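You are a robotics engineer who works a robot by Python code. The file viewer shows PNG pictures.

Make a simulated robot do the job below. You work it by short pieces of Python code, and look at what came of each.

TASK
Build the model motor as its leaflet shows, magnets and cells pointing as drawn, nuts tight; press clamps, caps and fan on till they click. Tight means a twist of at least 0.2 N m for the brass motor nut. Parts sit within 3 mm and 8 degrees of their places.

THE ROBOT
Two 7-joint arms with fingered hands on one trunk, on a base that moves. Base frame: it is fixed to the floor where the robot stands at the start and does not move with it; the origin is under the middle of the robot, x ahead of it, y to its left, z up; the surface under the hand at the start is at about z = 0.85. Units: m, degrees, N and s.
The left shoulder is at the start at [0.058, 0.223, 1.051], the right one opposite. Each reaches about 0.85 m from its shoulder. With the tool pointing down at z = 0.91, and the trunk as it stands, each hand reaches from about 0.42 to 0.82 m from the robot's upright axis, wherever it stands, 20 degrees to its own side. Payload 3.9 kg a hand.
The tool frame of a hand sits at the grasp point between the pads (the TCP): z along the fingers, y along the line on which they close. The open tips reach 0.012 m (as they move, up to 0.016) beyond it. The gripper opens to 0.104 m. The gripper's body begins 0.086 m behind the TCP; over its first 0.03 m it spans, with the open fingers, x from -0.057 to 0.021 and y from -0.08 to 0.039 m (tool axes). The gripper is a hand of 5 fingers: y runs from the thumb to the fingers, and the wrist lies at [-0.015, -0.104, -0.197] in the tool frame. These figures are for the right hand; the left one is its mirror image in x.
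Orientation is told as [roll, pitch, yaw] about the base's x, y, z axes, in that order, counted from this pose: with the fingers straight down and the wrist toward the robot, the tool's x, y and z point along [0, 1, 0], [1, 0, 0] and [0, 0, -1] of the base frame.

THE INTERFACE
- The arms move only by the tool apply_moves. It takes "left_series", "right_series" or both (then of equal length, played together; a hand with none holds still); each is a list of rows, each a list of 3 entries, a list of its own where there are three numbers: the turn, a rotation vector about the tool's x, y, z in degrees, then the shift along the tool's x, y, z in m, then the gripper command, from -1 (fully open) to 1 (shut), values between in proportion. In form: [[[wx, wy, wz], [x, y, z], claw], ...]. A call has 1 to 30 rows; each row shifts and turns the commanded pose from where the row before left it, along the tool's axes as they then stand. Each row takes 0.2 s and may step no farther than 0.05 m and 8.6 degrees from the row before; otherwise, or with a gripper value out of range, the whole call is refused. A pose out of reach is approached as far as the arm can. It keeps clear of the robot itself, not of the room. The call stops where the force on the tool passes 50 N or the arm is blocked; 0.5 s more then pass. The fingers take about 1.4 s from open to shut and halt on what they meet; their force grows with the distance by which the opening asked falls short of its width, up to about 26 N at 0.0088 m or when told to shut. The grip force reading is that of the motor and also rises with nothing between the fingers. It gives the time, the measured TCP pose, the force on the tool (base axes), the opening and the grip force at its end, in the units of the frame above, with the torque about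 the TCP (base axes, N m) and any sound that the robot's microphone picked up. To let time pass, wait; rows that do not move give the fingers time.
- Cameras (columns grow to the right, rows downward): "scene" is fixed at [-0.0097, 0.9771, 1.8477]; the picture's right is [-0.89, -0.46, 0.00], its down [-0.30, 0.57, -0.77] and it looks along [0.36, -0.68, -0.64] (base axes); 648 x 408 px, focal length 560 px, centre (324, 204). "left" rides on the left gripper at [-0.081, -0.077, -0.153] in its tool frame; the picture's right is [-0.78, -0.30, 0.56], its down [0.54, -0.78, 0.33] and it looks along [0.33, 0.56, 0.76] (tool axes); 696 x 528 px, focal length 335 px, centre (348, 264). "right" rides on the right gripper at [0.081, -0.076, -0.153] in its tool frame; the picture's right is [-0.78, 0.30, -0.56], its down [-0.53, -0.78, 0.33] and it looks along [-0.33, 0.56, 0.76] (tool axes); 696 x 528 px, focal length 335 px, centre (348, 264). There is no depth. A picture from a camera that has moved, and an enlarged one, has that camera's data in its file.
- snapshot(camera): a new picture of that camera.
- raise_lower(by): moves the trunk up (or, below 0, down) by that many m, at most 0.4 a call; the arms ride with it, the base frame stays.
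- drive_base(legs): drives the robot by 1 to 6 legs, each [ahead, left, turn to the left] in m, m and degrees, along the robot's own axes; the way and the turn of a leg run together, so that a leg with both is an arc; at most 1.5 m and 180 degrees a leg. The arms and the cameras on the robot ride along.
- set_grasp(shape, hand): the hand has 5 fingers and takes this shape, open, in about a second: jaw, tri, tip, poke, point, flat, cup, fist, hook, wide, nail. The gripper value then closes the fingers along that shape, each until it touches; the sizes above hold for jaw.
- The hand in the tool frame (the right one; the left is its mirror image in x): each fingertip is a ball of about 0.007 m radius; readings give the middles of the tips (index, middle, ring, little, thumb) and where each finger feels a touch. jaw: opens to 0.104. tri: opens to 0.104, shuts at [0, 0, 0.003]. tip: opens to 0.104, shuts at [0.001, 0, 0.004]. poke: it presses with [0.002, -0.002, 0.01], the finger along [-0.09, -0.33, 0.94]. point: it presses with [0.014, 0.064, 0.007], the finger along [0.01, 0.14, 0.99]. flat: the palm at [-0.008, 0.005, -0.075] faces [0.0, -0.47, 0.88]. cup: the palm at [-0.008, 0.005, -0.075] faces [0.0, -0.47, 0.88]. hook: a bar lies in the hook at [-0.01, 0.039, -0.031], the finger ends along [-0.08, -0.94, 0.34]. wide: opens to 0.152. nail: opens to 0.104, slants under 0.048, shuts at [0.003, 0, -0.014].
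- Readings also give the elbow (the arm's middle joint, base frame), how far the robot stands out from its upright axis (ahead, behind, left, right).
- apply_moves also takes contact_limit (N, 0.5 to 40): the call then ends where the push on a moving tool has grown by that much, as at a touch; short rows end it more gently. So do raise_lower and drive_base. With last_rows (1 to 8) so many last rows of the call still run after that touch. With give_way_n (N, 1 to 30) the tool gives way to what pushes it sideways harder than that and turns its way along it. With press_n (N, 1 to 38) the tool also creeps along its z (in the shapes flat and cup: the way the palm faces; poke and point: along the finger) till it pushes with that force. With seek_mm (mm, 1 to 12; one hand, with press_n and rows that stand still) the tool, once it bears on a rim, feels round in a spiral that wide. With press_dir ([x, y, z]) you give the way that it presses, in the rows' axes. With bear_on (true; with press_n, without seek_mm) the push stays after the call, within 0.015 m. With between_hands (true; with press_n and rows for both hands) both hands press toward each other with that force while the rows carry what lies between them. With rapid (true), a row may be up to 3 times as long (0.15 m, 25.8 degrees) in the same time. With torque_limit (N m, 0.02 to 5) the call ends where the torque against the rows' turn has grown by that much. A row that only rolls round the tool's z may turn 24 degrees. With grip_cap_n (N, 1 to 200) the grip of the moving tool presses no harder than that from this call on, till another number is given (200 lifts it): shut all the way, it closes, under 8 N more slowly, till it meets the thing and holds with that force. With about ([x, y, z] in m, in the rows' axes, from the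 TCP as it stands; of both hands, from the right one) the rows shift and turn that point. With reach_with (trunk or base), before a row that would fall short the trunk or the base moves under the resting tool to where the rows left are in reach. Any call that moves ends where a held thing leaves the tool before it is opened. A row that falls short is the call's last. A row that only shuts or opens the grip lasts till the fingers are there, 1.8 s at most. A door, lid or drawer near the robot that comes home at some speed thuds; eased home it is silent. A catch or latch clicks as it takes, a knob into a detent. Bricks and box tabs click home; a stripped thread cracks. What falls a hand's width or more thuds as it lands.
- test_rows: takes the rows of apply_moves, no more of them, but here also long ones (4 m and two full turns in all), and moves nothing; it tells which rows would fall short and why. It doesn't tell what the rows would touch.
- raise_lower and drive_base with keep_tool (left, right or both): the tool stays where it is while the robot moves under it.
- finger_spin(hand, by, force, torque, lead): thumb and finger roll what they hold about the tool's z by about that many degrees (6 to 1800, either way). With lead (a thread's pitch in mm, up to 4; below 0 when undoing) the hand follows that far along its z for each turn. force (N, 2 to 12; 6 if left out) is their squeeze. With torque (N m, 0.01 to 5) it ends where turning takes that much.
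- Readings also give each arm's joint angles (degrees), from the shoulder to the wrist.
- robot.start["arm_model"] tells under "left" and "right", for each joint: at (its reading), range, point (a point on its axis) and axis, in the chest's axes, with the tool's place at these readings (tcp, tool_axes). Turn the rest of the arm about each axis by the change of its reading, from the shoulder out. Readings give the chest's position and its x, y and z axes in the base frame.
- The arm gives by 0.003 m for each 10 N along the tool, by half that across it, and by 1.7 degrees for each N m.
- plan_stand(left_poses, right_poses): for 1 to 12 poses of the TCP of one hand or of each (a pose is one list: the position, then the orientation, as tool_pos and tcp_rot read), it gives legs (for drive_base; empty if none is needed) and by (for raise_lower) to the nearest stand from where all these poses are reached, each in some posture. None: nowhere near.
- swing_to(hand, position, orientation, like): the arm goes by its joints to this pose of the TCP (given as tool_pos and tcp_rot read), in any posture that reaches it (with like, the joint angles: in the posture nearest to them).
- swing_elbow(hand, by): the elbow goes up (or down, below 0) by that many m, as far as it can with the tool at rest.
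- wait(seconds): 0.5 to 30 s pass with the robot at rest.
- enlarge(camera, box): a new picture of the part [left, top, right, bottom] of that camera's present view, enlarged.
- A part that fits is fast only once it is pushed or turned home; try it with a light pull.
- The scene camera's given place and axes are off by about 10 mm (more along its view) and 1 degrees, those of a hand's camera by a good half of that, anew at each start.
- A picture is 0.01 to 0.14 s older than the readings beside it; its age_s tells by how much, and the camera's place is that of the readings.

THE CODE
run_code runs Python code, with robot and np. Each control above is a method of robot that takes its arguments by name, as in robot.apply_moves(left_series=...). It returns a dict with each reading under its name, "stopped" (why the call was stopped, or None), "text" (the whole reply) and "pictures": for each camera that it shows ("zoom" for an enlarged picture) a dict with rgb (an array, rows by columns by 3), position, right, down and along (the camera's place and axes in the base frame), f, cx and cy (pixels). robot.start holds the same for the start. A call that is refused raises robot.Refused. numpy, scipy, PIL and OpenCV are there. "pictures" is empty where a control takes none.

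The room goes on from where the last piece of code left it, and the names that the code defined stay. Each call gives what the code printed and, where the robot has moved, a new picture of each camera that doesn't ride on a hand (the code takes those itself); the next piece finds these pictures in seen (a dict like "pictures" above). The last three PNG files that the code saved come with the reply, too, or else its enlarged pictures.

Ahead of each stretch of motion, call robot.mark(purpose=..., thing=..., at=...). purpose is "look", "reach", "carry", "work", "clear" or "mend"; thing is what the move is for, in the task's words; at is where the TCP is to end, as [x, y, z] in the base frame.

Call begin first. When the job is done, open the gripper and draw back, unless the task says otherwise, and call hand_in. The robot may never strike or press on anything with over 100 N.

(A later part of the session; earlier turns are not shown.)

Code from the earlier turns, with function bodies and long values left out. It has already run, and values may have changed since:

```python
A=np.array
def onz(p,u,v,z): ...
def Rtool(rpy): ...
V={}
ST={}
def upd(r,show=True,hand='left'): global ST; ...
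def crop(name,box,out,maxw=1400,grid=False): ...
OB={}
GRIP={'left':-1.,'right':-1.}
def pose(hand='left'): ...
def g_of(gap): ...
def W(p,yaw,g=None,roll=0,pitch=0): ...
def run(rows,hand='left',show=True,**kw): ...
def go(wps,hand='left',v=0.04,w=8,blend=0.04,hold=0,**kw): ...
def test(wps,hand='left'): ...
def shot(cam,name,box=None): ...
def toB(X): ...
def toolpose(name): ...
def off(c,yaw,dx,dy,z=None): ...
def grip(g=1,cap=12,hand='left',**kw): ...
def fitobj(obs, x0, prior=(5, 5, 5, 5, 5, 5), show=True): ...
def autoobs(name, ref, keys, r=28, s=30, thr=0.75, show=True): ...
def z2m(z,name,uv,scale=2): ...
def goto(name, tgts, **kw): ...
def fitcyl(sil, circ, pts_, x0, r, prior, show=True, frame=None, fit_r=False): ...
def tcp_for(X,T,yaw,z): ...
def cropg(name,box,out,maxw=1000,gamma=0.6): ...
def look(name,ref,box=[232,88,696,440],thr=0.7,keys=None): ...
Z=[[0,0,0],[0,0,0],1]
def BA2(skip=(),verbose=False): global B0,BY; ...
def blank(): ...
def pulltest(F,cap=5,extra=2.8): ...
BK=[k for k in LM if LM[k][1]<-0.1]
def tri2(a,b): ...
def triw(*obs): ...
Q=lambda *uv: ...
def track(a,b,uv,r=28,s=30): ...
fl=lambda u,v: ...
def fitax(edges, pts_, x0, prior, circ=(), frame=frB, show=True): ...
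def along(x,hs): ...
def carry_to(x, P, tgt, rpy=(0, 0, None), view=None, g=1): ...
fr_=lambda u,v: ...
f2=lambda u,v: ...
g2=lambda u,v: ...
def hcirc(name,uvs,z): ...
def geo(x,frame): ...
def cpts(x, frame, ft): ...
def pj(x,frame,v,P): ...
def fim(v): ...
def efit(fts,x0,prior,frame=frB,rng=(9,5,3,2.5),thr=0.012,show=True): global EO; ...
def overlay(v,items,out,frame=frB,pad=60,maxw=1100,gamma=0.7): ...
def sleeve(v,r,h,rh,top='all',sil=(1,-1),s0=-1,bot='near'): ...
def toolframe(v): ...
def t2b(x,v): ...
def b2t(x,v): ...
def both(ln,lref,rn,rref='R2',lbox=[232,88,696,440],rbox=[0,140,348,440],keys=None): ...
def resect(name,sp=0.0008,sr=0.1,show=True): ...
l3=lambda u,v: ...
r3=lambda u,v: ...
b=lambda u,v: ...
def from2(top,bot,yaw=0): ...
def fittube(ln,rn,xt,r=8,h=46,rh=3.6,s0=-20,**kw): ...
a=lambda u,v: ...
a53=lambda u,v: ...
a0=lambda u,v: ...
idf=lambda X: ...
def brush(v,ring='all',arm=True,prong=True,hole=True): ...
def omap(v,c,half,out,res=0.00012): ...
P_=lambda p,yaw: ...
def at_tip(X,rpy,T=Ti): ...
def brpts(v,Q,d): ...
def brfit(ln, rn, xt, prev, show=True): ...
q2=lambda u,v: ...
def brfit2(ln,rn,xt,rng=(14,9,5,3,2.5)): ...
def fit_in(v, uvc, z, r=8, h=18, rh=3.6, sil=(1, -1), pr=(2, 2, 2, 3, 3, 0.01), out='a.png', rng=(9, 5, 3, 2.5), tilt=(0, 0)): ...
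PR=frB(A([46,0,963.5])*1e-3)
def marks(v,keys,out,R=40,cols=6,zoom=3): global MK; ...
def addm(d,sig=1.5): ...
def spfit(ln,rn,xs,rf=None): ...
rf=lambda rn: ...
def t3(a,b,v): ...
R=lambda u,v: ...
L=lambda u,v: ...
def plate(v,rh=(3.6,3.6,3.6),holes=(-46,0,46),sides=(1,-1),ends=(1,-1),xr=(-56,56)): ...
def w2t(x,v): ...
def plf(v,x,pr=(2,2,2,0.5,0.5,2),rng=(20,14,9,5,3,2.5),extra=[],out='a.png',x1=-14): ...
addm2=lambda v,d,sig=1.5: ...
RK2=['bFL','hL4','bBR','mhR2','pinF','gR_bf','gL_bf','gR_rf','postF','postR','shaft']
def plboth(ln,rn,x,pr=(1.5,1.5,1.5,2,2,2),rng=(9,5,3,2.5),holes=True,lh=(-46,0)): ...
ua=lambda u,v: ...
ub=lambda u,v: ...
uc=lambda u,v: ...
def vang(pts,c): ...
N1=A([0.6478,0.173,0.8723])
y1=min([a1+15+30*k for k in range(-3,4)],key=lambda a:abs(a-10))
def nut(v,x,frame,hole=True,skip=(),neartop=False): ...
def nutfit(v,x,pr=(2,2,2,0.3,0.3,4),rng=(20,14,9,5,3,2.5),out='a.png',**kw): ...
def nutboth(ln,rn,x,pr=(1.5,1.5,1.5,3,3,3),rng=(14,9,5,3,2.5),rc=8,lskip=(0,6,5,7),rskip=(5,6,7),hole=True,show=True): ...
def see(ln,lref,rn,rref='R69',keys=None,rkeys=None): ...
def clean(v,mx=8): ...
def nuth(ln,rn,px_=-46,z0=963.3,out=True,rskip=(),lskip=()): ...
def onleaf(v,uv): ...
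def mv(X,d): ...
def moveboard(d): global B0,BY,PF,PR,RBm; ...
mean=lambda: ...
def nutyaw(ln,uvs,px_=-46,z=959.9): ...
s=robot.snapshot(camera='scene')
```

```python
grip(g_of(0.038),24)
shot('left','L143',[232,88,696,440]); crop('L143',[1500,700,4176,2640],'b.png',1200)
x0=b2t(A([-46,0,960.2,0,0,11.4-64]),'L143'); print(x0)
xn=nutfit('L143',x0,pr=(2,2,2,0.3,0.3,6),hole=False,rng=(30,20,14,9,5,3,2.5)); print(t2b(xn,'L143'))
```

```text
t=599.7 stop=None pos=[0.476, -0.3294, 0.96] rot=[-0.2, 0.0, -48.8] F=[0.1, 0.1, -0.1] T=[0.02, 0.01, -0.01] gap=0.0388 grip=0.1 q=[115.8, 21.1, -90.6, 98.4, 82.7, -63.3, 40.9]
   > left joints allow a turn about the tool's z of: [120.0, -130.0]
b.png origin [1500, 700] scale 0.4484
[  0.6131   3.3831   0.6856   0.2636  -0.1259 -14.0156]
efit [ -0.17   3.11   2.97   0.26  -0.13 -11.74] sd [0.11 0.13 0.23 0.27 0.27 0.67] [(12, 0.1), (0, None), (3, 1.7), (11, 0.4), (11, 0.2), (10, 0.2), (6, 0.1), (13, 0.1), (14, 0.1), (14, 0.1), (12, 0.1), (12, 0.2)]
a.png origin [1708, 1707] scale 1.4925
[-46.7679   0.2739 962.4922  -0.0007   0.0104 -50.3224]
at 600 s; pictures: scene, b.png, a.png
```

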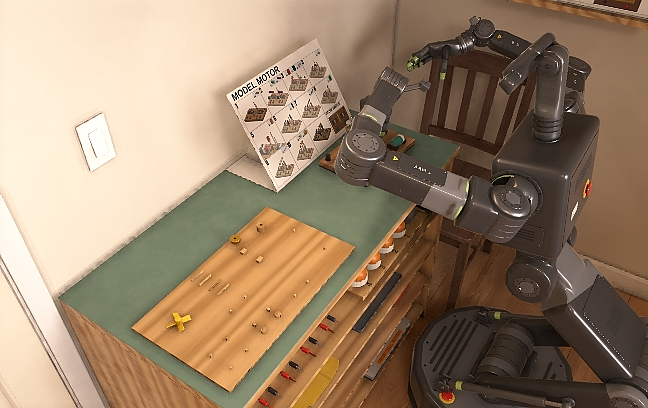

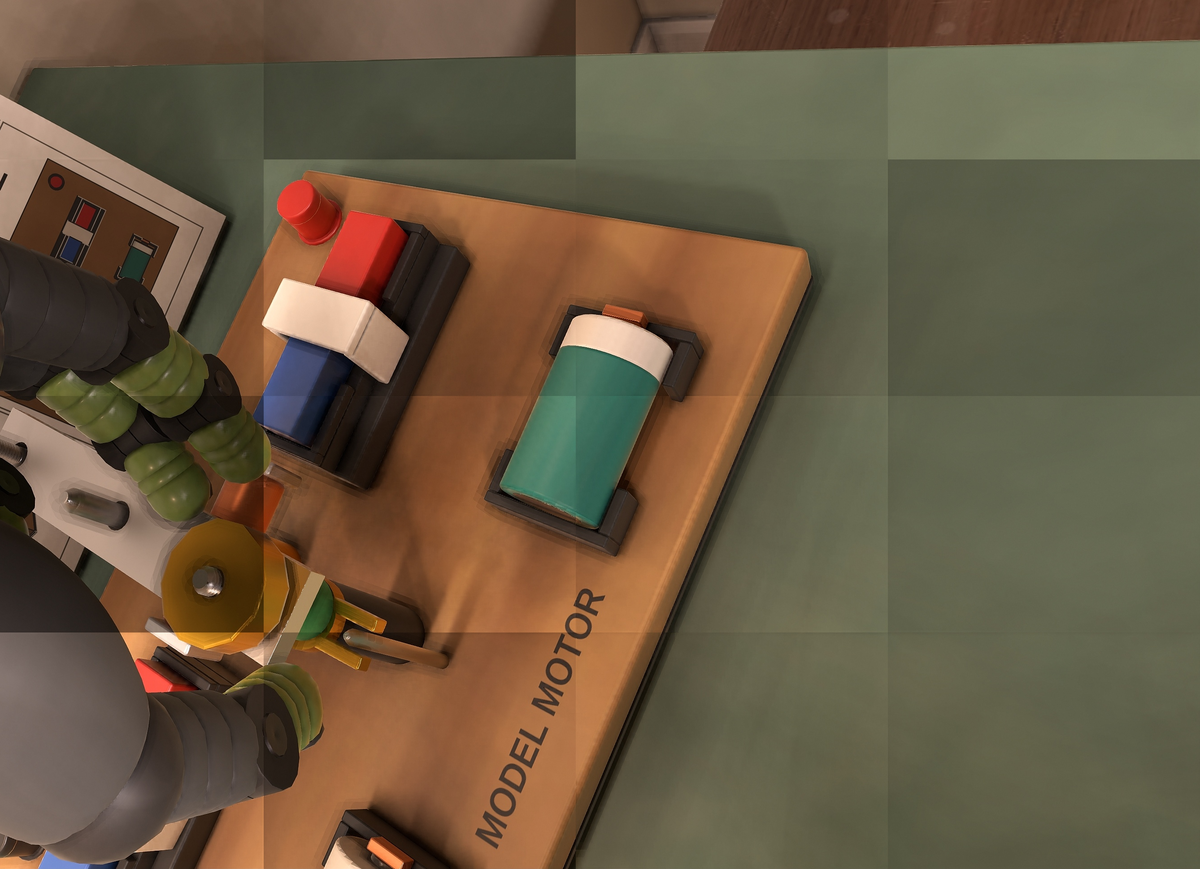

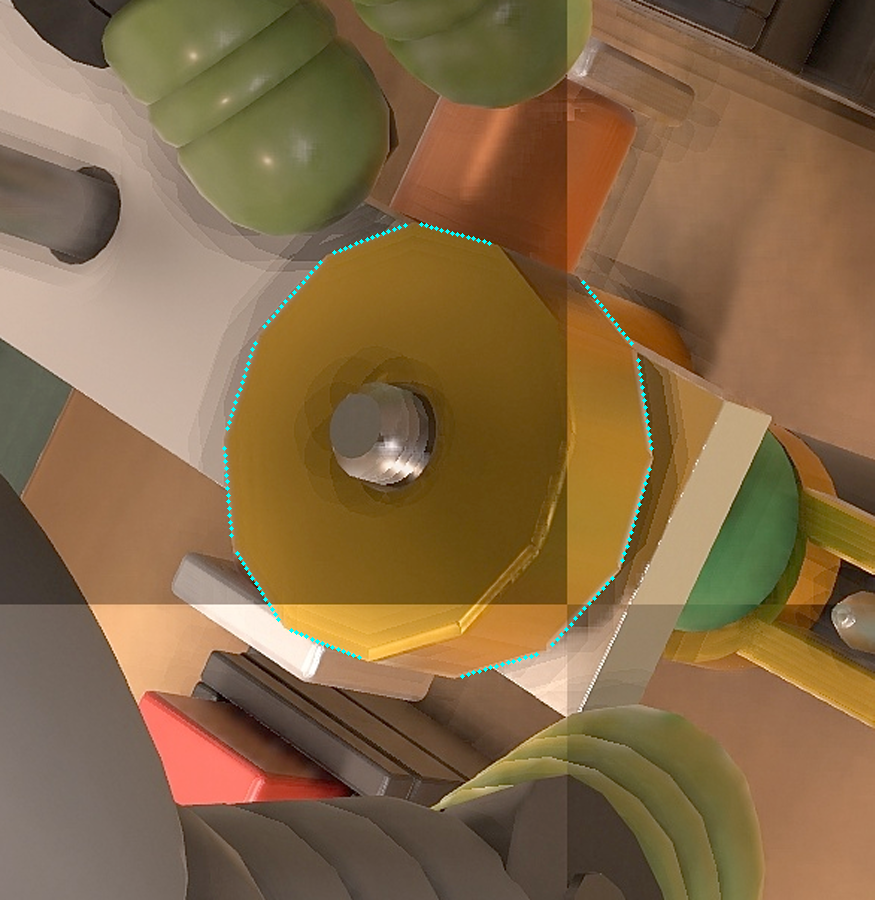

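```python
p=pose(); q=off(p[:3],p[5],0.0004,0.0036,p[2])
go([W(q,-55,g_of(0.038))],v=0.003,w=4,contact_limit=3)
shot('left','L144',[232,176,696,440])
def nutz(v,x0,z,out='a.png'):
    # in-hand place with the height of the top held at z
    x=nutfit(v,x0,pr=(2,2,2,0.3,0.3,6),hole=False,rng=(30,20,14,9,5,3,2.5),out=out)
    p,R=toolpose(v); Rz=R@Rtool([0,0,0]).T; o=Rz.T@(A(V[v]['position'])-p)*1e3; c=x[:3]+[0,0,-4.5]; c2=o+(c-o)*(z-4.5-o[2])/(c[2]-o[2]); print('at known height',np.round(c2[:2],2),z); return np.r_[c2[:2],z,x[3:]]
xn=nutz('L144',[-0.3,-0.5,2.5,0,0,-5.5],960.3-pose()[2]*1e3+0.6)
```

```text
t=600.5 stop=None pos=[0.4798, -0.3264, 0.9608] rot=[-0.2, -0.3, -55.4] F=[-0.4, 0.1, -0.7] T=[-0.01, 0.01, 0.01] gap=0.0386 grip=0.1 q=[113.9, 22.3, -89.0, 96.6, 86.2, -61.6, 30.3]
   > left joints allow a turn about the tool's z of: [110.0, -140.0]
efit [-1.35 -2.    3.3   0.02 -0.   -5.45] sd [0.1  0.12 0.22 0.27 0.27 0.62] [(12, 0.2), (1, 0.2), (4, 0.5), (12, 0.1), (13, 0.1), (11, 0.2), (10, 0.2), (13, 0.1), (14, 0.1), (14, 0.0), (9, 0.4), (12, 0.3)]
a.png origin [1749, 1691] scale 1.4876
at known height [ 0.24 -0.19] 0.09999999999999998
at 600 s; pictures: scene, a.png
```

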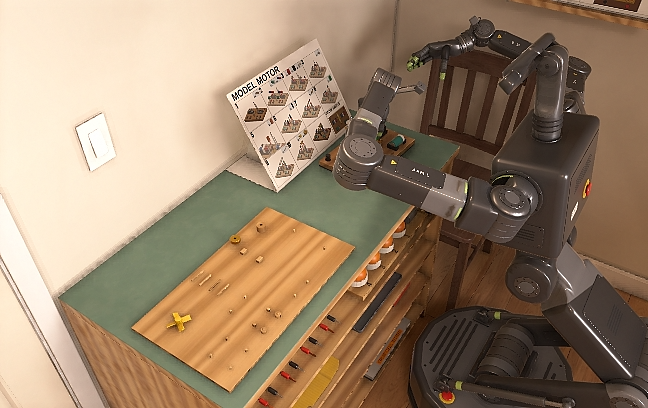

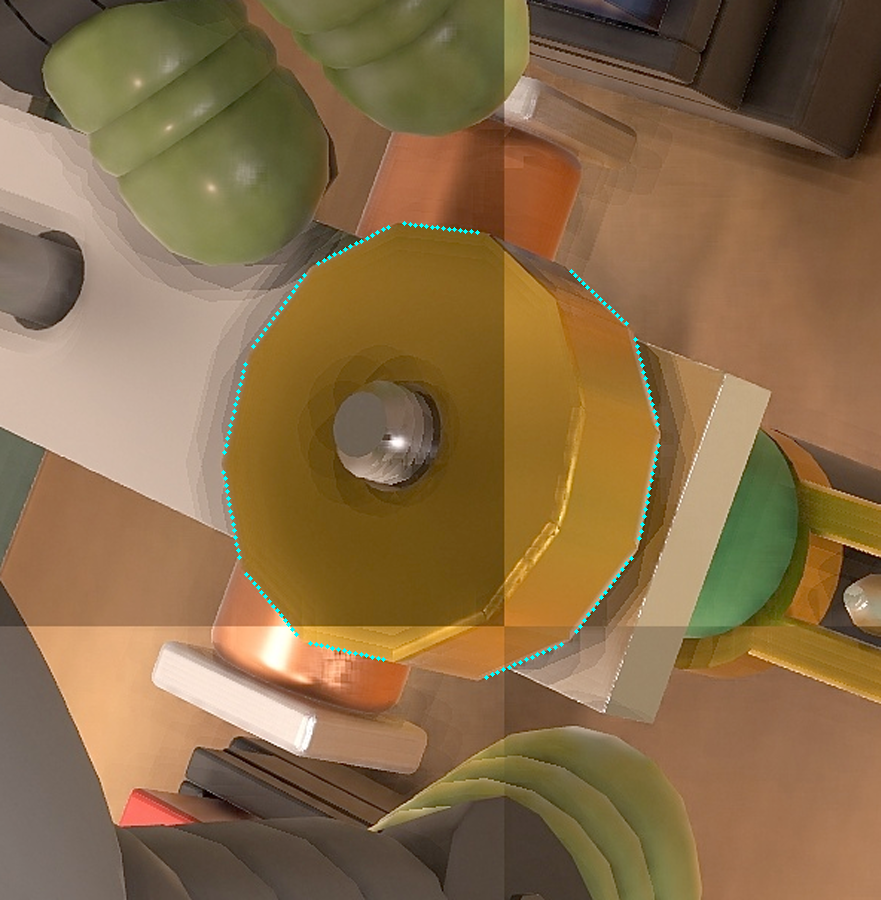

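```python
grip(1,26); mean()
run([[[0,0,2.0],[0,0,0],1]]*22,torque_limit=0.31,about=[0.0,0.001,0],grip_cap_n=26); mean()
shot('left','L145',[232,176,696,440])
shot('right','R80',[0,140,348,440]); autoobs('R80','R75',RK2[:8],r=40,s=45,thr=0.7,show=False); resect('R80')
cropg('L145',[1850,1800,2250,2200],'a.png',800,0.8); crop('R80',[250,1600,850,2200],'b.png',900)
```

```text
t=601.8 stop=None pos=[0.4799, -0.3267, 0.9604] rot=[-0.3, -0.3, -55.4] F=[1.8, -1.3, -0.6] T=[-0.04, -0.04, -0.03] gap=0.0193 grip=20.3 q=[113.8, 22.3, -89.0, 96.6, 86.2, -61.5, 30.4]
   > left_touch: [[-0.0076, 0.0111, 0.0045], [0.0071, 0.0102, 0.004], -, -, [-0.0011, -0.0135, 0.002]]
   > left joints allow a turn about the tool's z of: [110.0, -140.0]
['left_mean force: [0.63, -0.8, 0.05]'] [[-0.0082, 0.0149, 0.0043], [0.0093, 0.0144, 0.0046], [0.025, -0.0073, -0.0581], [0.0363, -0.0079, -0.064], [0.0001, -0.0185, 0.0029]]
t=607.2 stop=stopped in row 16 (left hand): the torque grew by the amount asked; the commanded pose is now the measured one pos=[0.4828, -0.3254, 0.959] rot=[0.3, -0.1, -84.1] F=[3.2, 0.9, 0.6] T=[-0.04, -0.04, 0.29] gap=0.015 grip=25.8 q=[106.9, 21.1, -81.2, 86.2, 103.1, -65.2, -11.9]
   > left_touch: [[-0.0082, 0.0097, 0.0041], [0.0068, 0.011, 0.0035], -, -, [0.0001, -0.0119, 0.0022]]
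   > left joints allow a turn about the tool's z of: [80.0, -170.0]
   > stopped in row 16 (left hand): the torque grew by the amount asked; the commanded pose is now the measured one
[] [[-0.0108, 0.0137, 0.0041], [0.0092, 0.0131, 0.0041], [0.0252, -0.0038, -0.0654], [0.0372, -0.0057, -0.0708], [-0.0015, -0.0163, 0.0018]]
R80 dv [0.   0.19 0.12] [ 0.02  0.02 -0.06] {'bFL': 0.9, 'hL4': 1.9, 'bBR': 0.2, 'mhR2': 1.5, 'pinF': 0.9, 'gR_bf': 1.8, 'gR_rf': 0.6}
a.png origin [1850, 1800] scale 2.0
b.png origin [250, 1600] scale 1.5
at 607 s; pictures: scene, a.png, b.png
```

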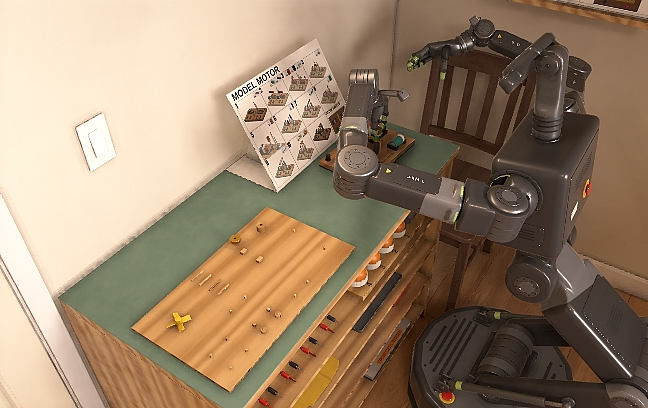

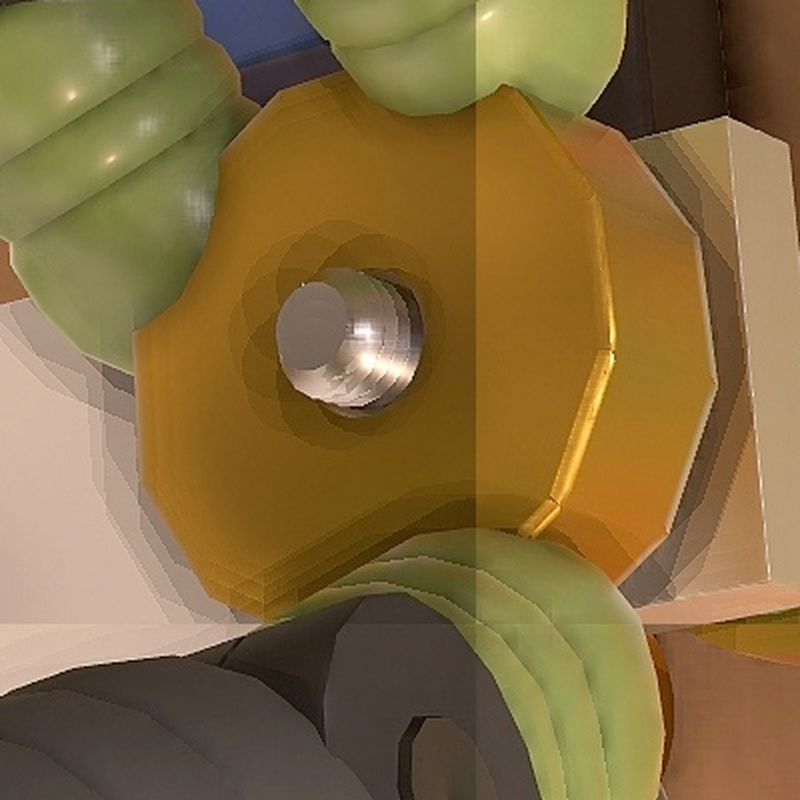

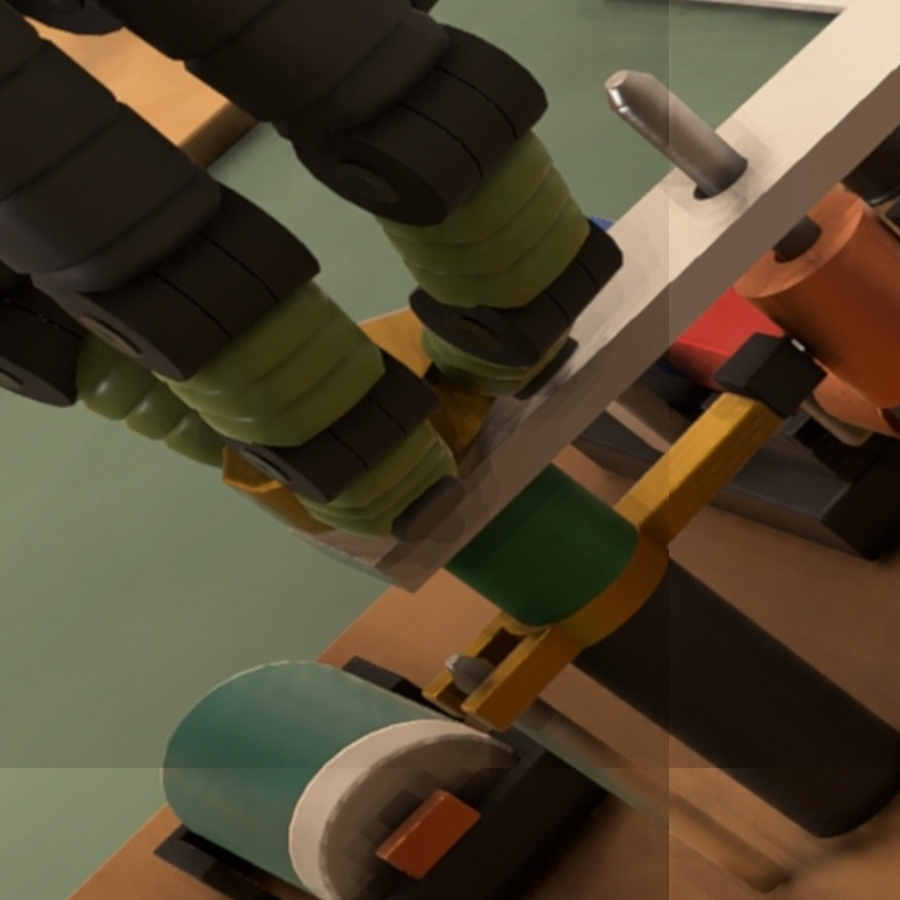

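```python
p=pose()
robot.mark(purpose='clear',thing='brass motor nut',at=[float(p[0]),float(p[1]),0.995])
grip(g_of(0.038),26)
go([W(p[:3]+[0,0,0.02],p[5],g_of(0.04)),W(p[:3]+[0.004,0.012,0.04],p[5]+8,g_of(0.06))],v=0.015,blend=0.008,contact_limit=4)
h=tcp_for(N1,[0.0005,0,0],y1,0.897)
robot.mark(purpose='reach',thing='brass motor nut',at=[float(h[0]),float(h[1]),0.872])
upd(robot.set_grasp(shape='tip',hand='left')); GRIP['left']=-1
shot('right','R81',[0,140,348,440])
go([W([0.52,-0.19,1.0],-55,g_of(0.085)),W([0.63,0.12,0.955],y1-10,g_of(0.044)),W(h+[0,0,0.02],y1,g_of(0.04)),W(h,y1,g_of(0.04))],v=0.04,blend=0.03)
LE=pose()[:3]-h; print(h,LE,ST['left_fingertips'])
shot('left','L146',[232,88,696,440]); crop('L146',[1500,700,4176,2640],'b.png',1200); crop('R81',[200,1150,1400,2350],'c.png',1000)
xn=nutz('L146',w2t(np.r_[N1*1e3,0,0,y1],'L146'),872.3-pose()[2]*1e3+0.8)
```

```text
t=608.8 stop=None pos=[0.4812, -0.3276, 0.9599] rot=[0.1, 0.0, -84.6] F=[0.4, -0.6, 0.4] T=[0.0, -0.02, -0.03] gap=0.0373 grip=0.0 q=[106.8, 20.9, -81.1, 85.7, 103.6, -65.5, -12.7]
   > left joints allow a turn about the tool's z of: [80.0, -170.0]
t=611.0 stop=None pos=[0.4859, -0.3133, 1.0002] rot=[0.1, 0.1, -76.2] F=[0.1, -0.2, -0.3] T=[0.0, -0.02, 0.01] gap=0.0591 grip=0.0 q=[111.3, 22.6, -80.3, 86.8, 102.1, -67.6, -2.9]
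   > left joints allow a turn about the tool's z of: [80.0, -150.0]
t=611.9 stop=None pos=[0.4858, -0.3135, 1.0003] rot=[0.1, 0.1, -76.2] F=[0.1, 0.2, -0.2] T=[0.04, 0.01, 0.04] gap=0.1003 grip=0.0 q=[111.4, 22.5, -80.2, 86.8, 102.1, -67.6, -2.9]
t=616.4 stop=None pos=[0.647, 0.1729, 0.8954] rot=[-0.3, -0.1, 19.4] F=[-0.1, -0.7, -0.1] T=[0.0, -0.01, -0.01] gap=0.0401 grip=0.1 q=[107.4, 62.6, -94.3, 79.5, 66.6, -66.7, 48.0]
   > left joints allow a turn about the tool's z of: [80.0, -90.0]
[0.648  0.1725 0.897 ] [-0.001   0.0004 -0.0016] [[-0.0008, 0.0275, 0.0039], [0.0093, -0.0043, -0.0484], [0.0249, -0.007, -0.0547], [0.0367, -0.0082, -0.0616], [0.0003, -0.0274, 0.0034]]
b.png origin [1500, 700] scale 0.4484
c.png origin [200, 1150] scale 0.8333
efit [ -0.07  -2.03 -20.79   0.29   0.03  -0.02] sd [0.11 0.12 0.26 0.28 0.28 0.67] [(14, 0.1), (11, 0.0), (13, 0.1), (6, 0.1), (4, 1.4), (13, 0.3), (14, 0.1), (13, 0.2), (13, 0.1), (14, 0.2), (13, 0.5), (6, 0.1)]
a.png origin [1893, 1738] scale 1.5652
at known height [ 0.59 -1.3 ] -22.300000000000022
at 616 s; pictures: scene, b.png, c.png, a.png
```

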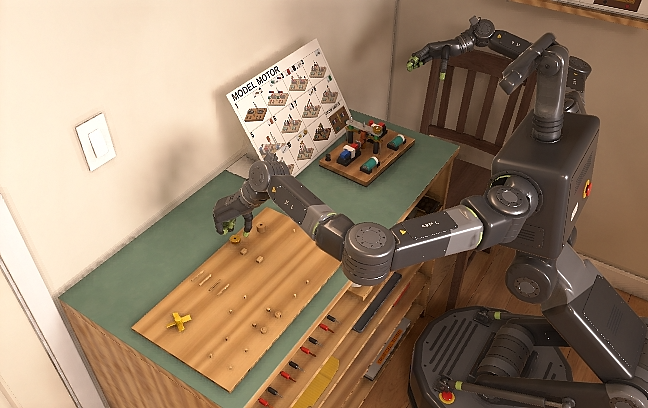

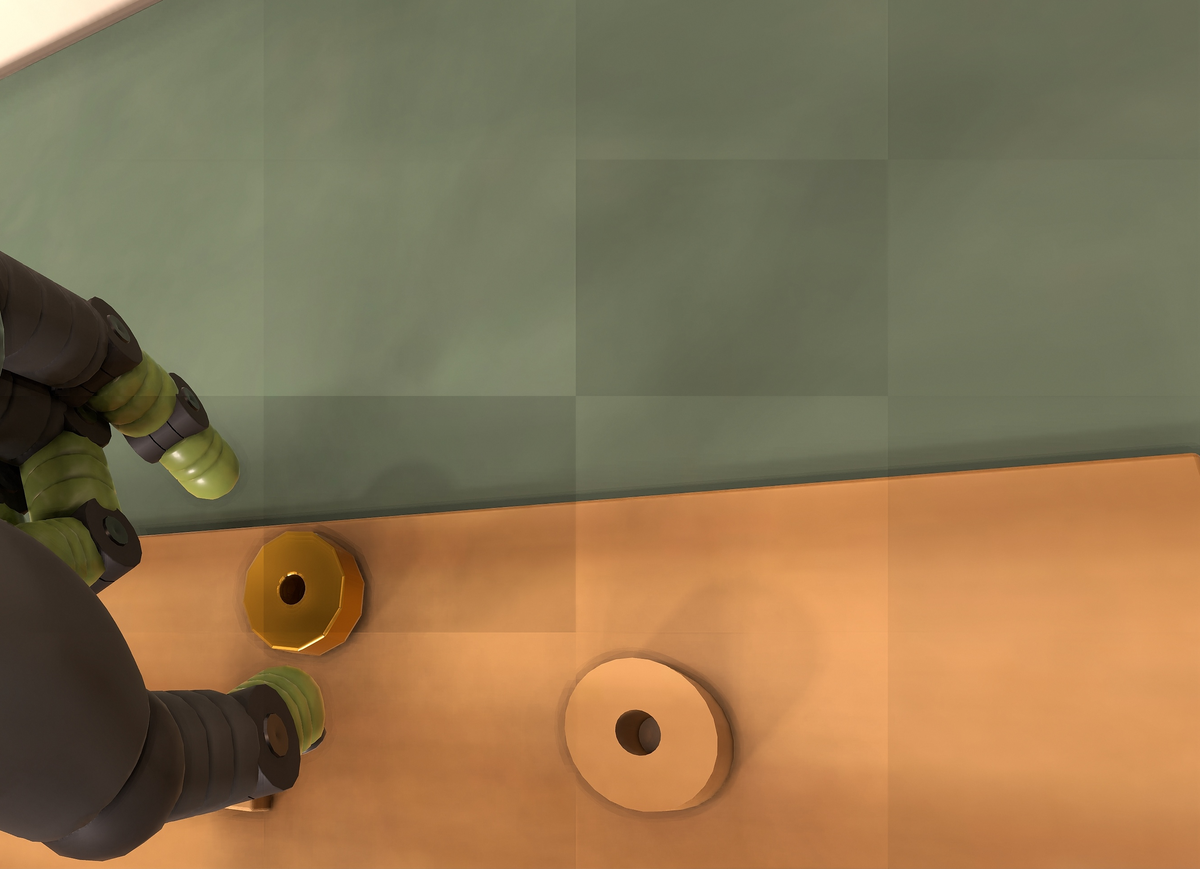

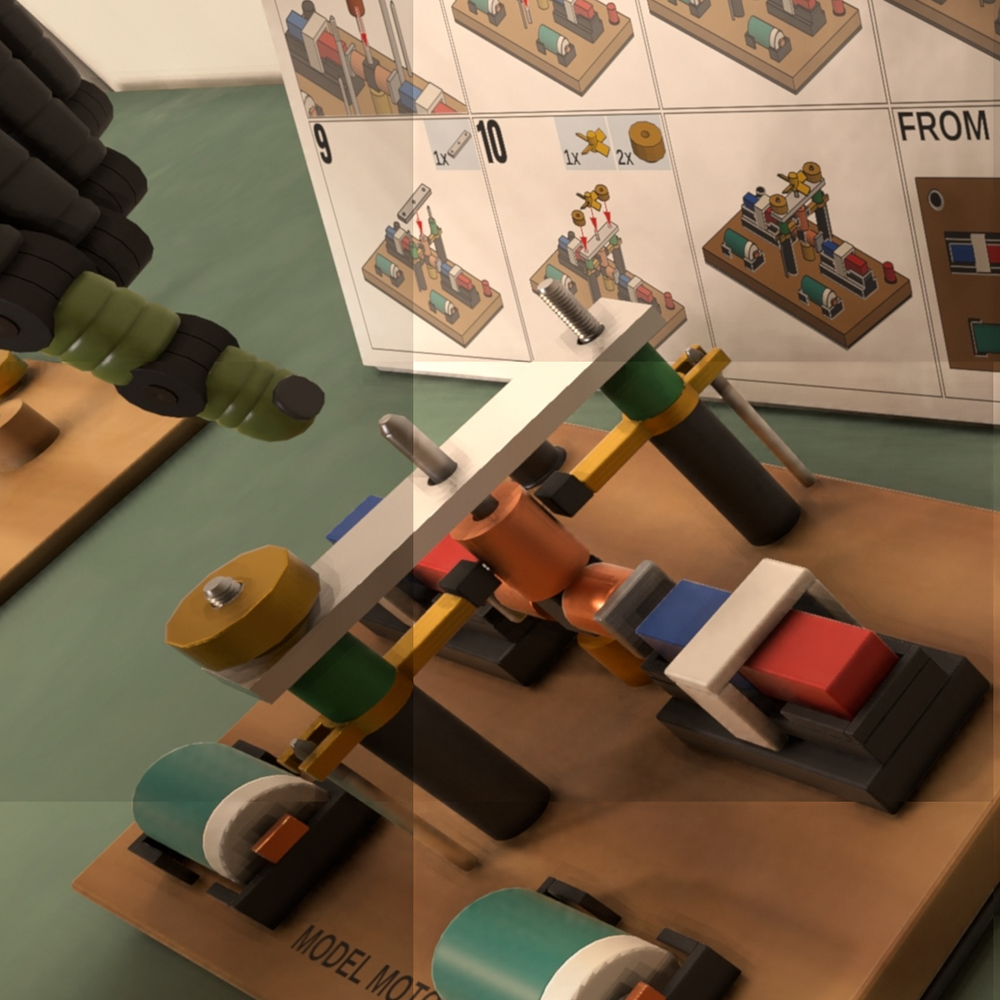

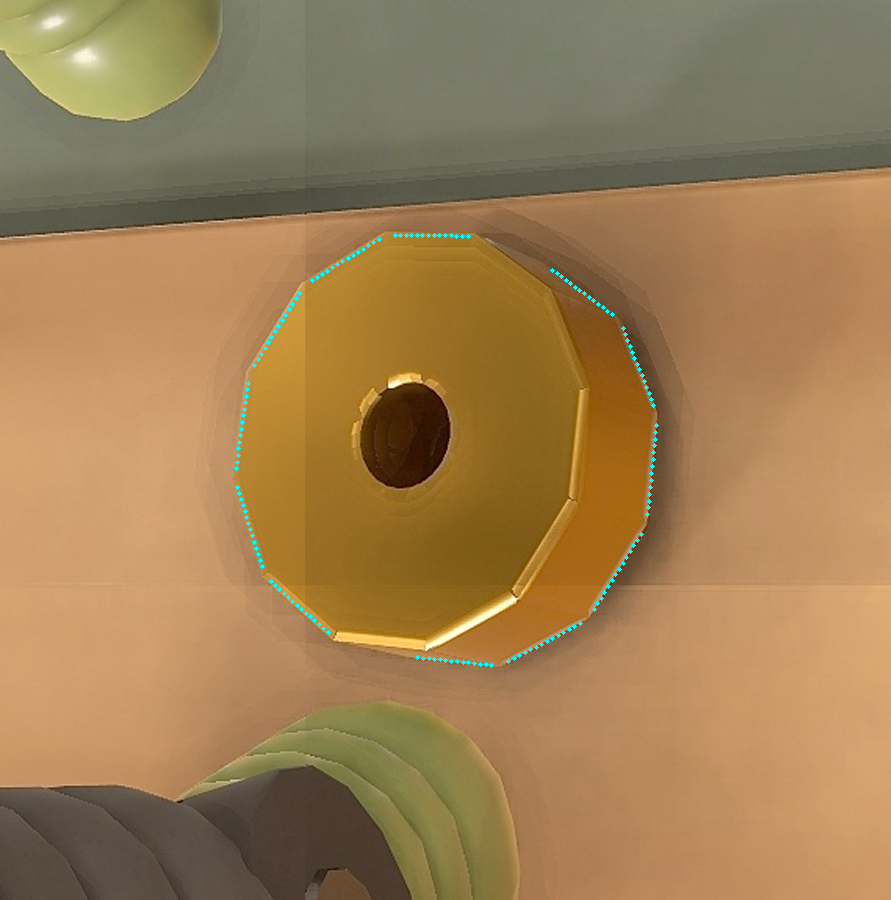

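```python
p=pose(); q=off(p[:3],p[5],(xn[0]+0.2)*1e-3,(xn[1]-0.7)*1e-3,p[2]-0.0230)+A([0.3,0.3,0.2])*LE
go([W(q,p[5],g_of(0.037))],v=0.009,contact_limit=3); print(q)
shot('left','L147',[232,176,580,440])
xn=nutz('L147',[-1,0,1.5,0,0,0],872.3-pose()[2]*1e3+0.8)
```

```text
t=617.7 stop=None pos=[0.649, 0.1723, 0.8729] rot=[0.3, 0.1, 19.5] F=[0.6, -0.4, -0.2] T=[-0.02, -0.02, 0.0] gap=0.0366 grip=0.1 q=[105.0, 62.1, -94.7, 79.1, 65.2, -64.8, 49.2]
   > left joints allow a turn about the tool's z of: [80.0, -90.0]
[0.6481 0.1714 0.8721]
efit [-1.75 -0.65  0.4  -0.06  0.12  0.34] sd [0.11 0.13 0.24 0.28 0.27 0.7 ] [(12, 0.2), (13, 0.1), (11, 0.3), (6, 0.3), (0, None), (13, 0.3), (13, 0.0), (13, 0.1), (13, 0.3), (13, 0.0), (13, 0.6), (6, 0.7)]
a.png origin [1759, 1711] scale 1.5025
at known height [-1.65 -0.54] 0.1999999999999773
at 618 s; pictures: scene, a.png
```

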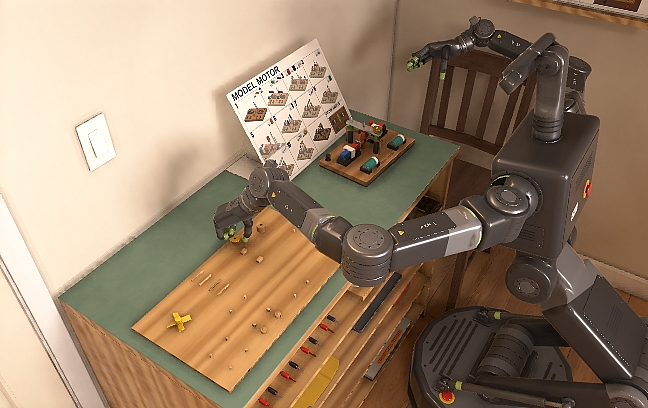

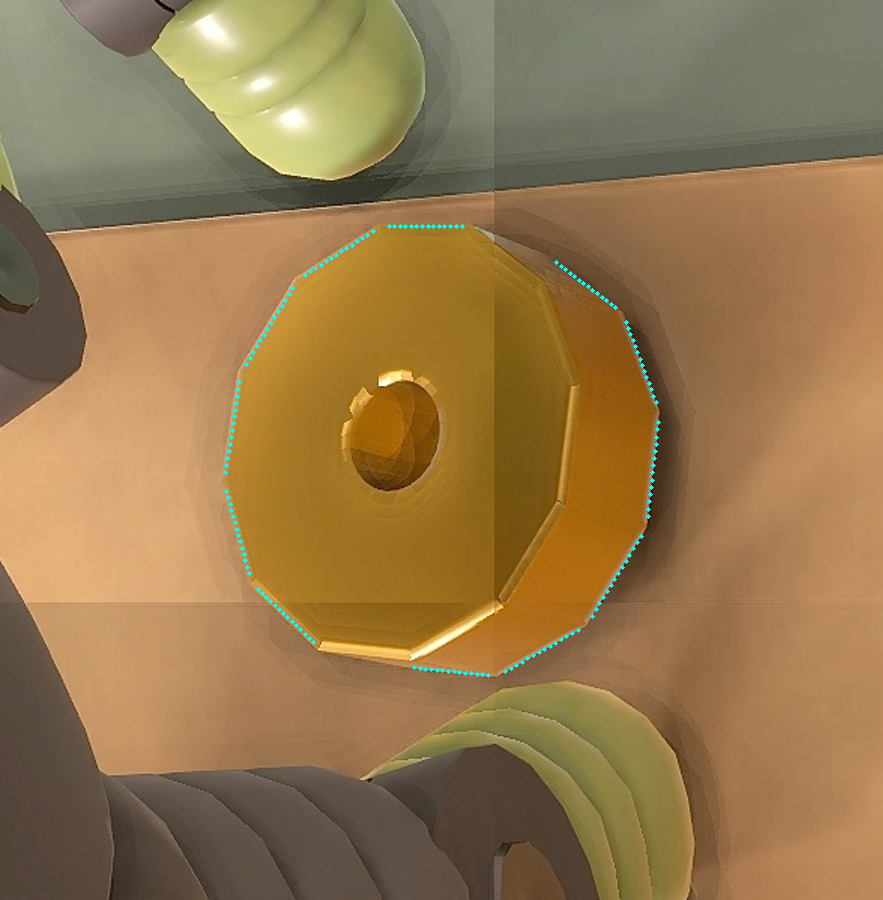

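```python
grip(1,8); print(ST['left_fingertips'])
shot('left','L148',[232,176,580,440])
xn=nutfit('L148',[-0.8,0,0.3,0,0,0],pr=(2,2,1,2,2,4),skip=(0,6,5,7),out='a.png')
ok='left_touch' in ST['text'] and abs(xn[3])<5 and abs(xn[4])<5 and ST['left_finger_gap']>0.017
print(ok)
if ok:
    p=pose(); T=A([xn[1],xn[0],0])*1e-3; YR=19.5
    tg=tcp_for(PR,T,YR,0.9635+0.011+0.013)
    robot.mark(purpose='carry',thing='brass motor nut',at=[float(a) for a in tcp_for(PR,T,YR,0.964)])
    wps=[W(p[:3]+[0,0,0.035],YR,1),W([0.615,0.08,0.97],YR,1),W([0.565,-0.22,1.008],YR,1),W(tg+[0,0,0.008],YR,1),W(tg,YR,1)]
    test(wps)
    go(wps,v=0.035,blend=0.03,grip_cap_n=8)
    LE=pose()[:3]-tg; print(tg,LE, ST['left_fingertips'])
    shot('left','L149',[232,88,696,440]); autoobs('L149','L131',BK,r=40,s=70,thr=0.7); resect('L149')
    shot('right','R82',[0,140,348,440]); autoobs('R82','R75',RK2[:8],r=40,s=45,thr=0.7,show=False); resect('R82')
    crop('L149',[1500,700,4176,2640],'a.png',1400); marks('L149',BK+['shaft'],'b.png'); crop('R82',[400,1100,1300,2000],'c.png',1100)
```

```text
t=619.3 stop=None pos=[0.6489, 0.1723, 0.873] rot=[0.2, 0.0, 19.3] F=[-0.6, 0.7, -0.5] T=[-0.02, -0.02, -0.02] gap=0.0199 grip=7.6 q=[105.0, 62.1, -94.7, 79.2, 65.2, -64.7, 49.2]
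   > left_touch: [[-0.0007, 0.0123, 0.0037], -, -, -, [0.0007, -0.0127, 0.0038]]
   > left joints allow a turn about the tool's z of: [80.0, -90.0]
[[-0.0005, 0.0172, 0.0043], [0.0078, -0.0027, -0.0529], [0.0245, -0.0068, -0.0609], [0.0362, -0.0087, -0.0671], [0.0, -0.0181, 0.0034]]
efit [-0.94  0.08  0.4  -0.73 -2.07 -3.64] sd [0.16 0.17 0.32 0.49 0.53 0.91] [(29, 0.2), (14, 0.1), (8, 0.8), (10, 0.2), (13, 0.4), (14, 0.4), (13, 0.1), (10, 1.4), (10, 0.6)]
a.png origin [1751, 1705] scale 1.5332
True
every row is in reach
left fingertips at the last pose, as now bent (base frame): [[0.59, -0.337, 0.983], [0.568, -0.336, 1.04], [0.558, -0.321, 1.048], [0.554, -0.311, 1.054], [0.556, -0.348, 0.984]]
t=624.3 stop=None pos=[0.5713, -0.3449, 0.9881] rot=[-0.1, 0.0, 19.6] F=[-0.1, -0.3, -0.1] T=[0.01, -0.02, 0.0] gap=0.0199 grip=8.2 q=[116.8, -3.4, -90.7, 62.6, 69.0, -96.7, 88.7]
   > left_touch: [[-0.0012, 0.0134, 0.0035], -, -, -, [-0.0005, -0.0122, 0.0038]]
   > left joints allow a turn about the tool's z of: [130.0, -30.0]
[ 0.5712 -0.3426  0.9875] [ 0.0001 -0.0023  0.0006] [[-0.0005, 0.0172, 0.0043], [0.0084, -0.0018, -0.0578], [0.0256, -0.0043, -0.0657], [0.0358, -0.0044, -0.0712], [0.0, -0.0181, 0.0034]]
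ncc {'mhL4': 0.3, 'postR': 0.27, 'bBR': 0.71, 'mhR1': 0.59, 'mhR4': 1.0, 'gL_bf': 0.18, 'gR_bf': 0.58, 'gR_rf': 0.87}
L149 dv [  3.09  -2.64 -12.16] [ 0.02 -0.04 -0.  ] {'bBR': 19.2, 'mhR4': 1.4, 'gR_rf': 33.8}
R82 dv [0.02 0.11 0.11] [ 0.01  0.03 -0.08] {'bFL': 1.2, 'hL4': 2.0, 'bBR': 0.2, 'mhR2': 1.5, 'pinF': 1.1, 'gR_bf': 1.9, 'gR_rf': 0.6}
a.png origin [1500, 700] scale 0.5232
c.png origin [400, 1100] scale 1.2222
at 624 s; pictures: scene, a.png, b.png, c.png
```

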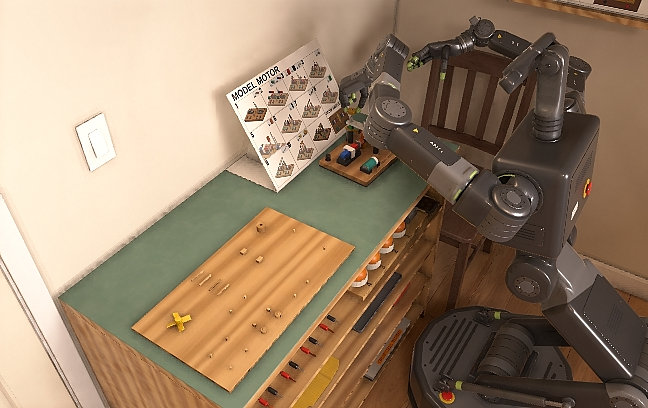

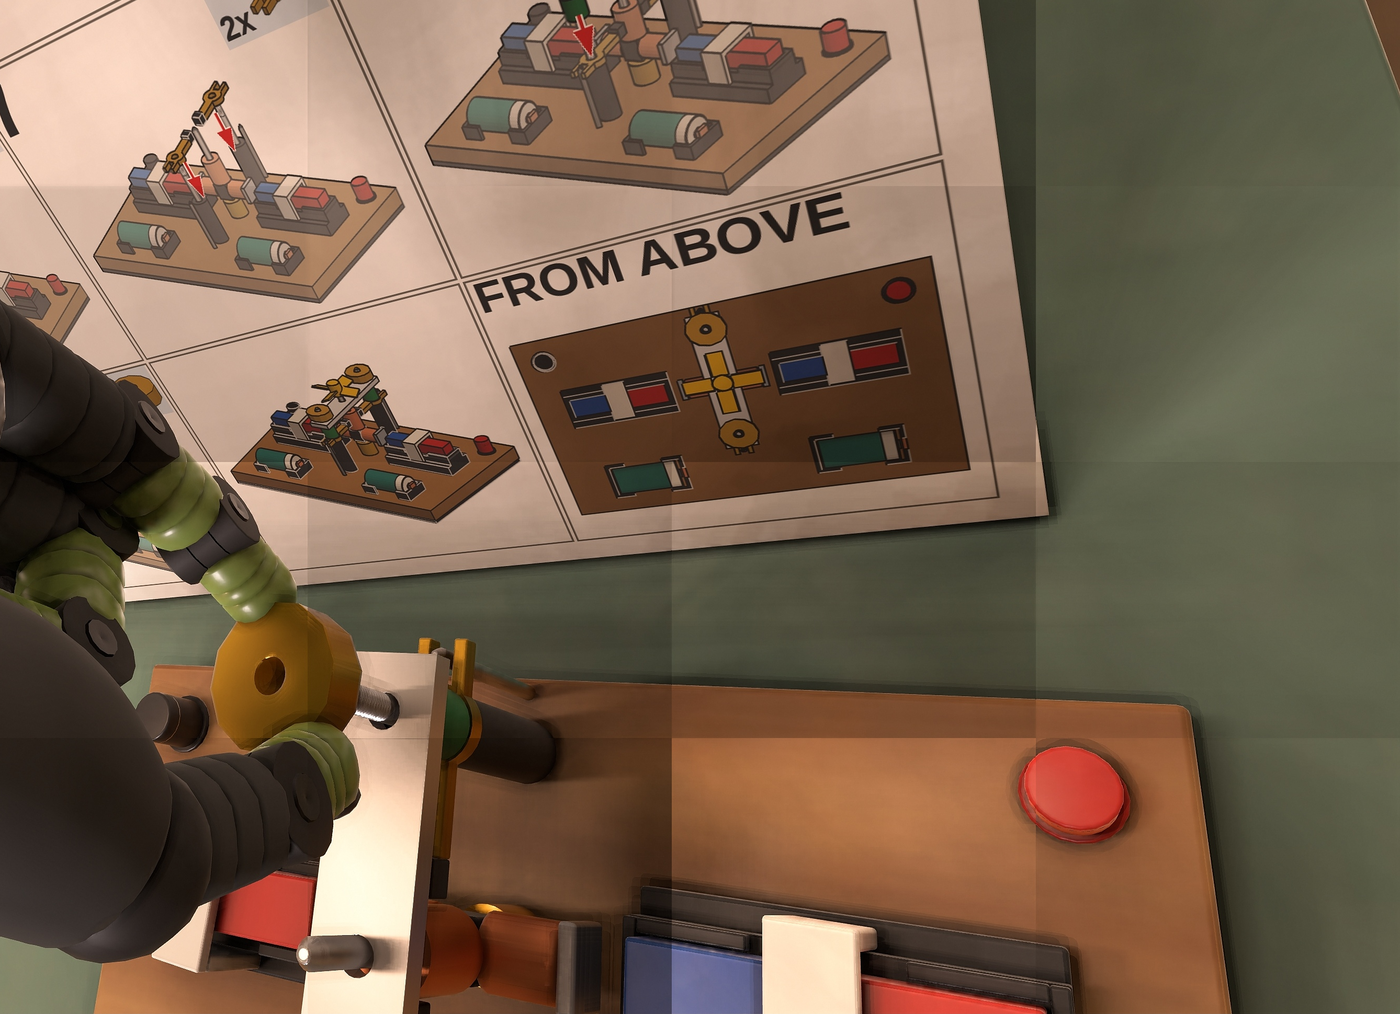

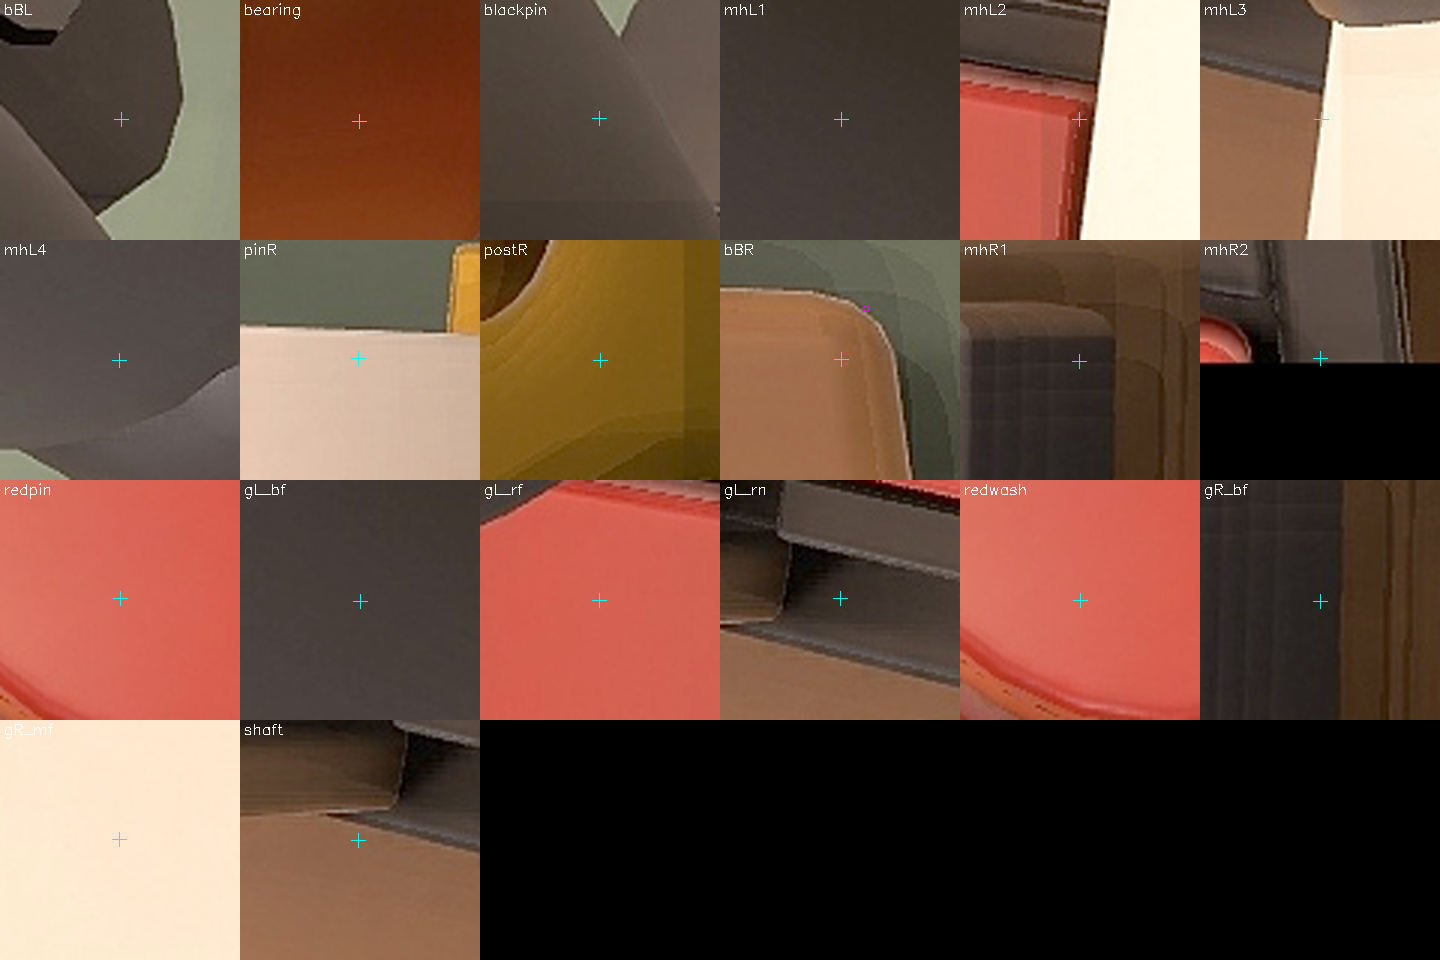

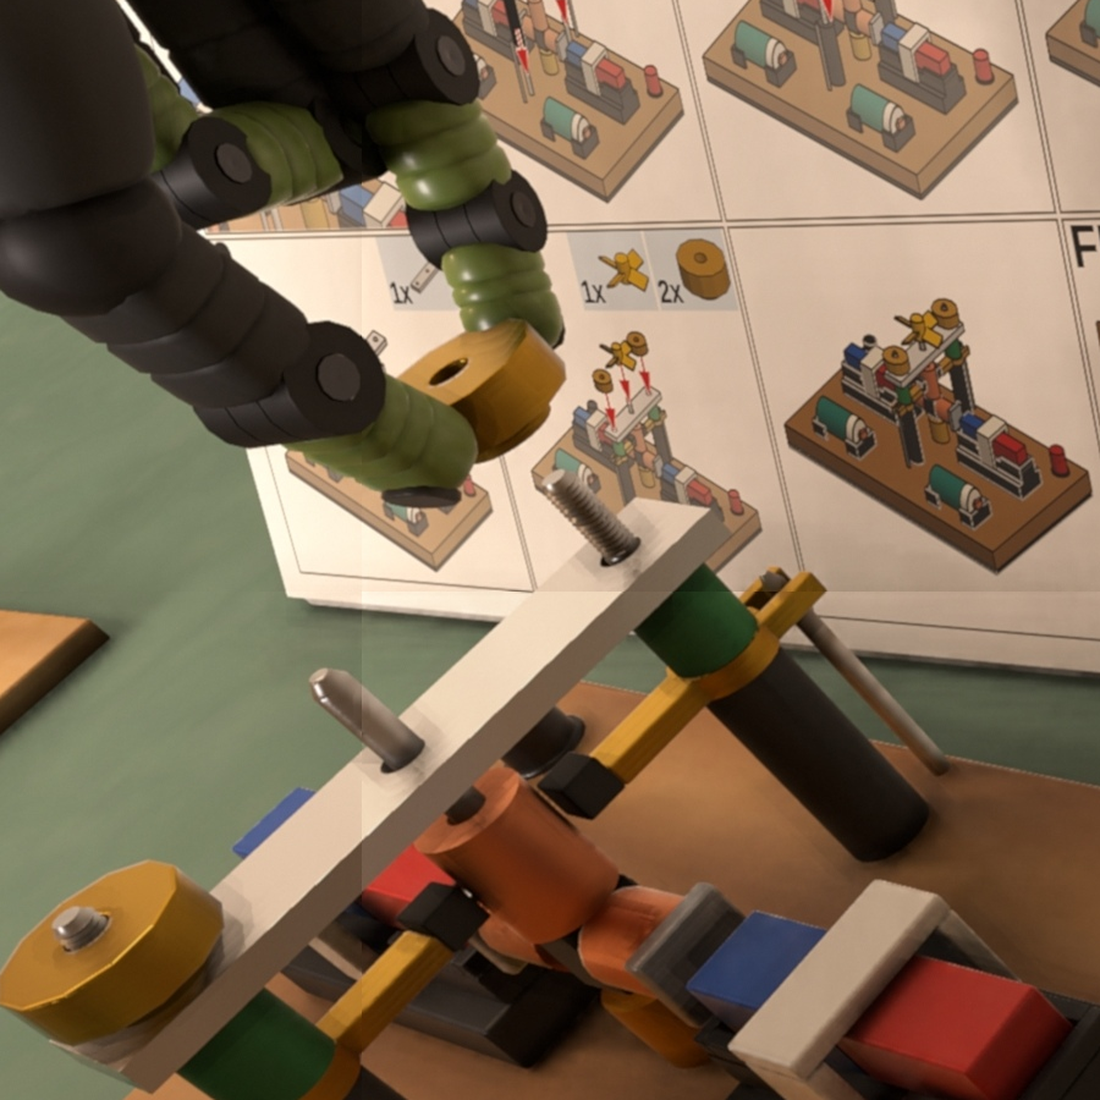

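```python
for k in [k for k in OB if k[0]=='L149']: OB.pop(k)
shot('left','L149',[232,88,696,528]); marks('L149',BK+['shaft'],'a.png'); marks_L=dict(MK)
marks('R82',['postF','postR','shaft','pinF','pinR'],'b.png',cols=5); marks_R=dict(MK)
```

```text
at 624 s; pictures: a.png, b.png
```

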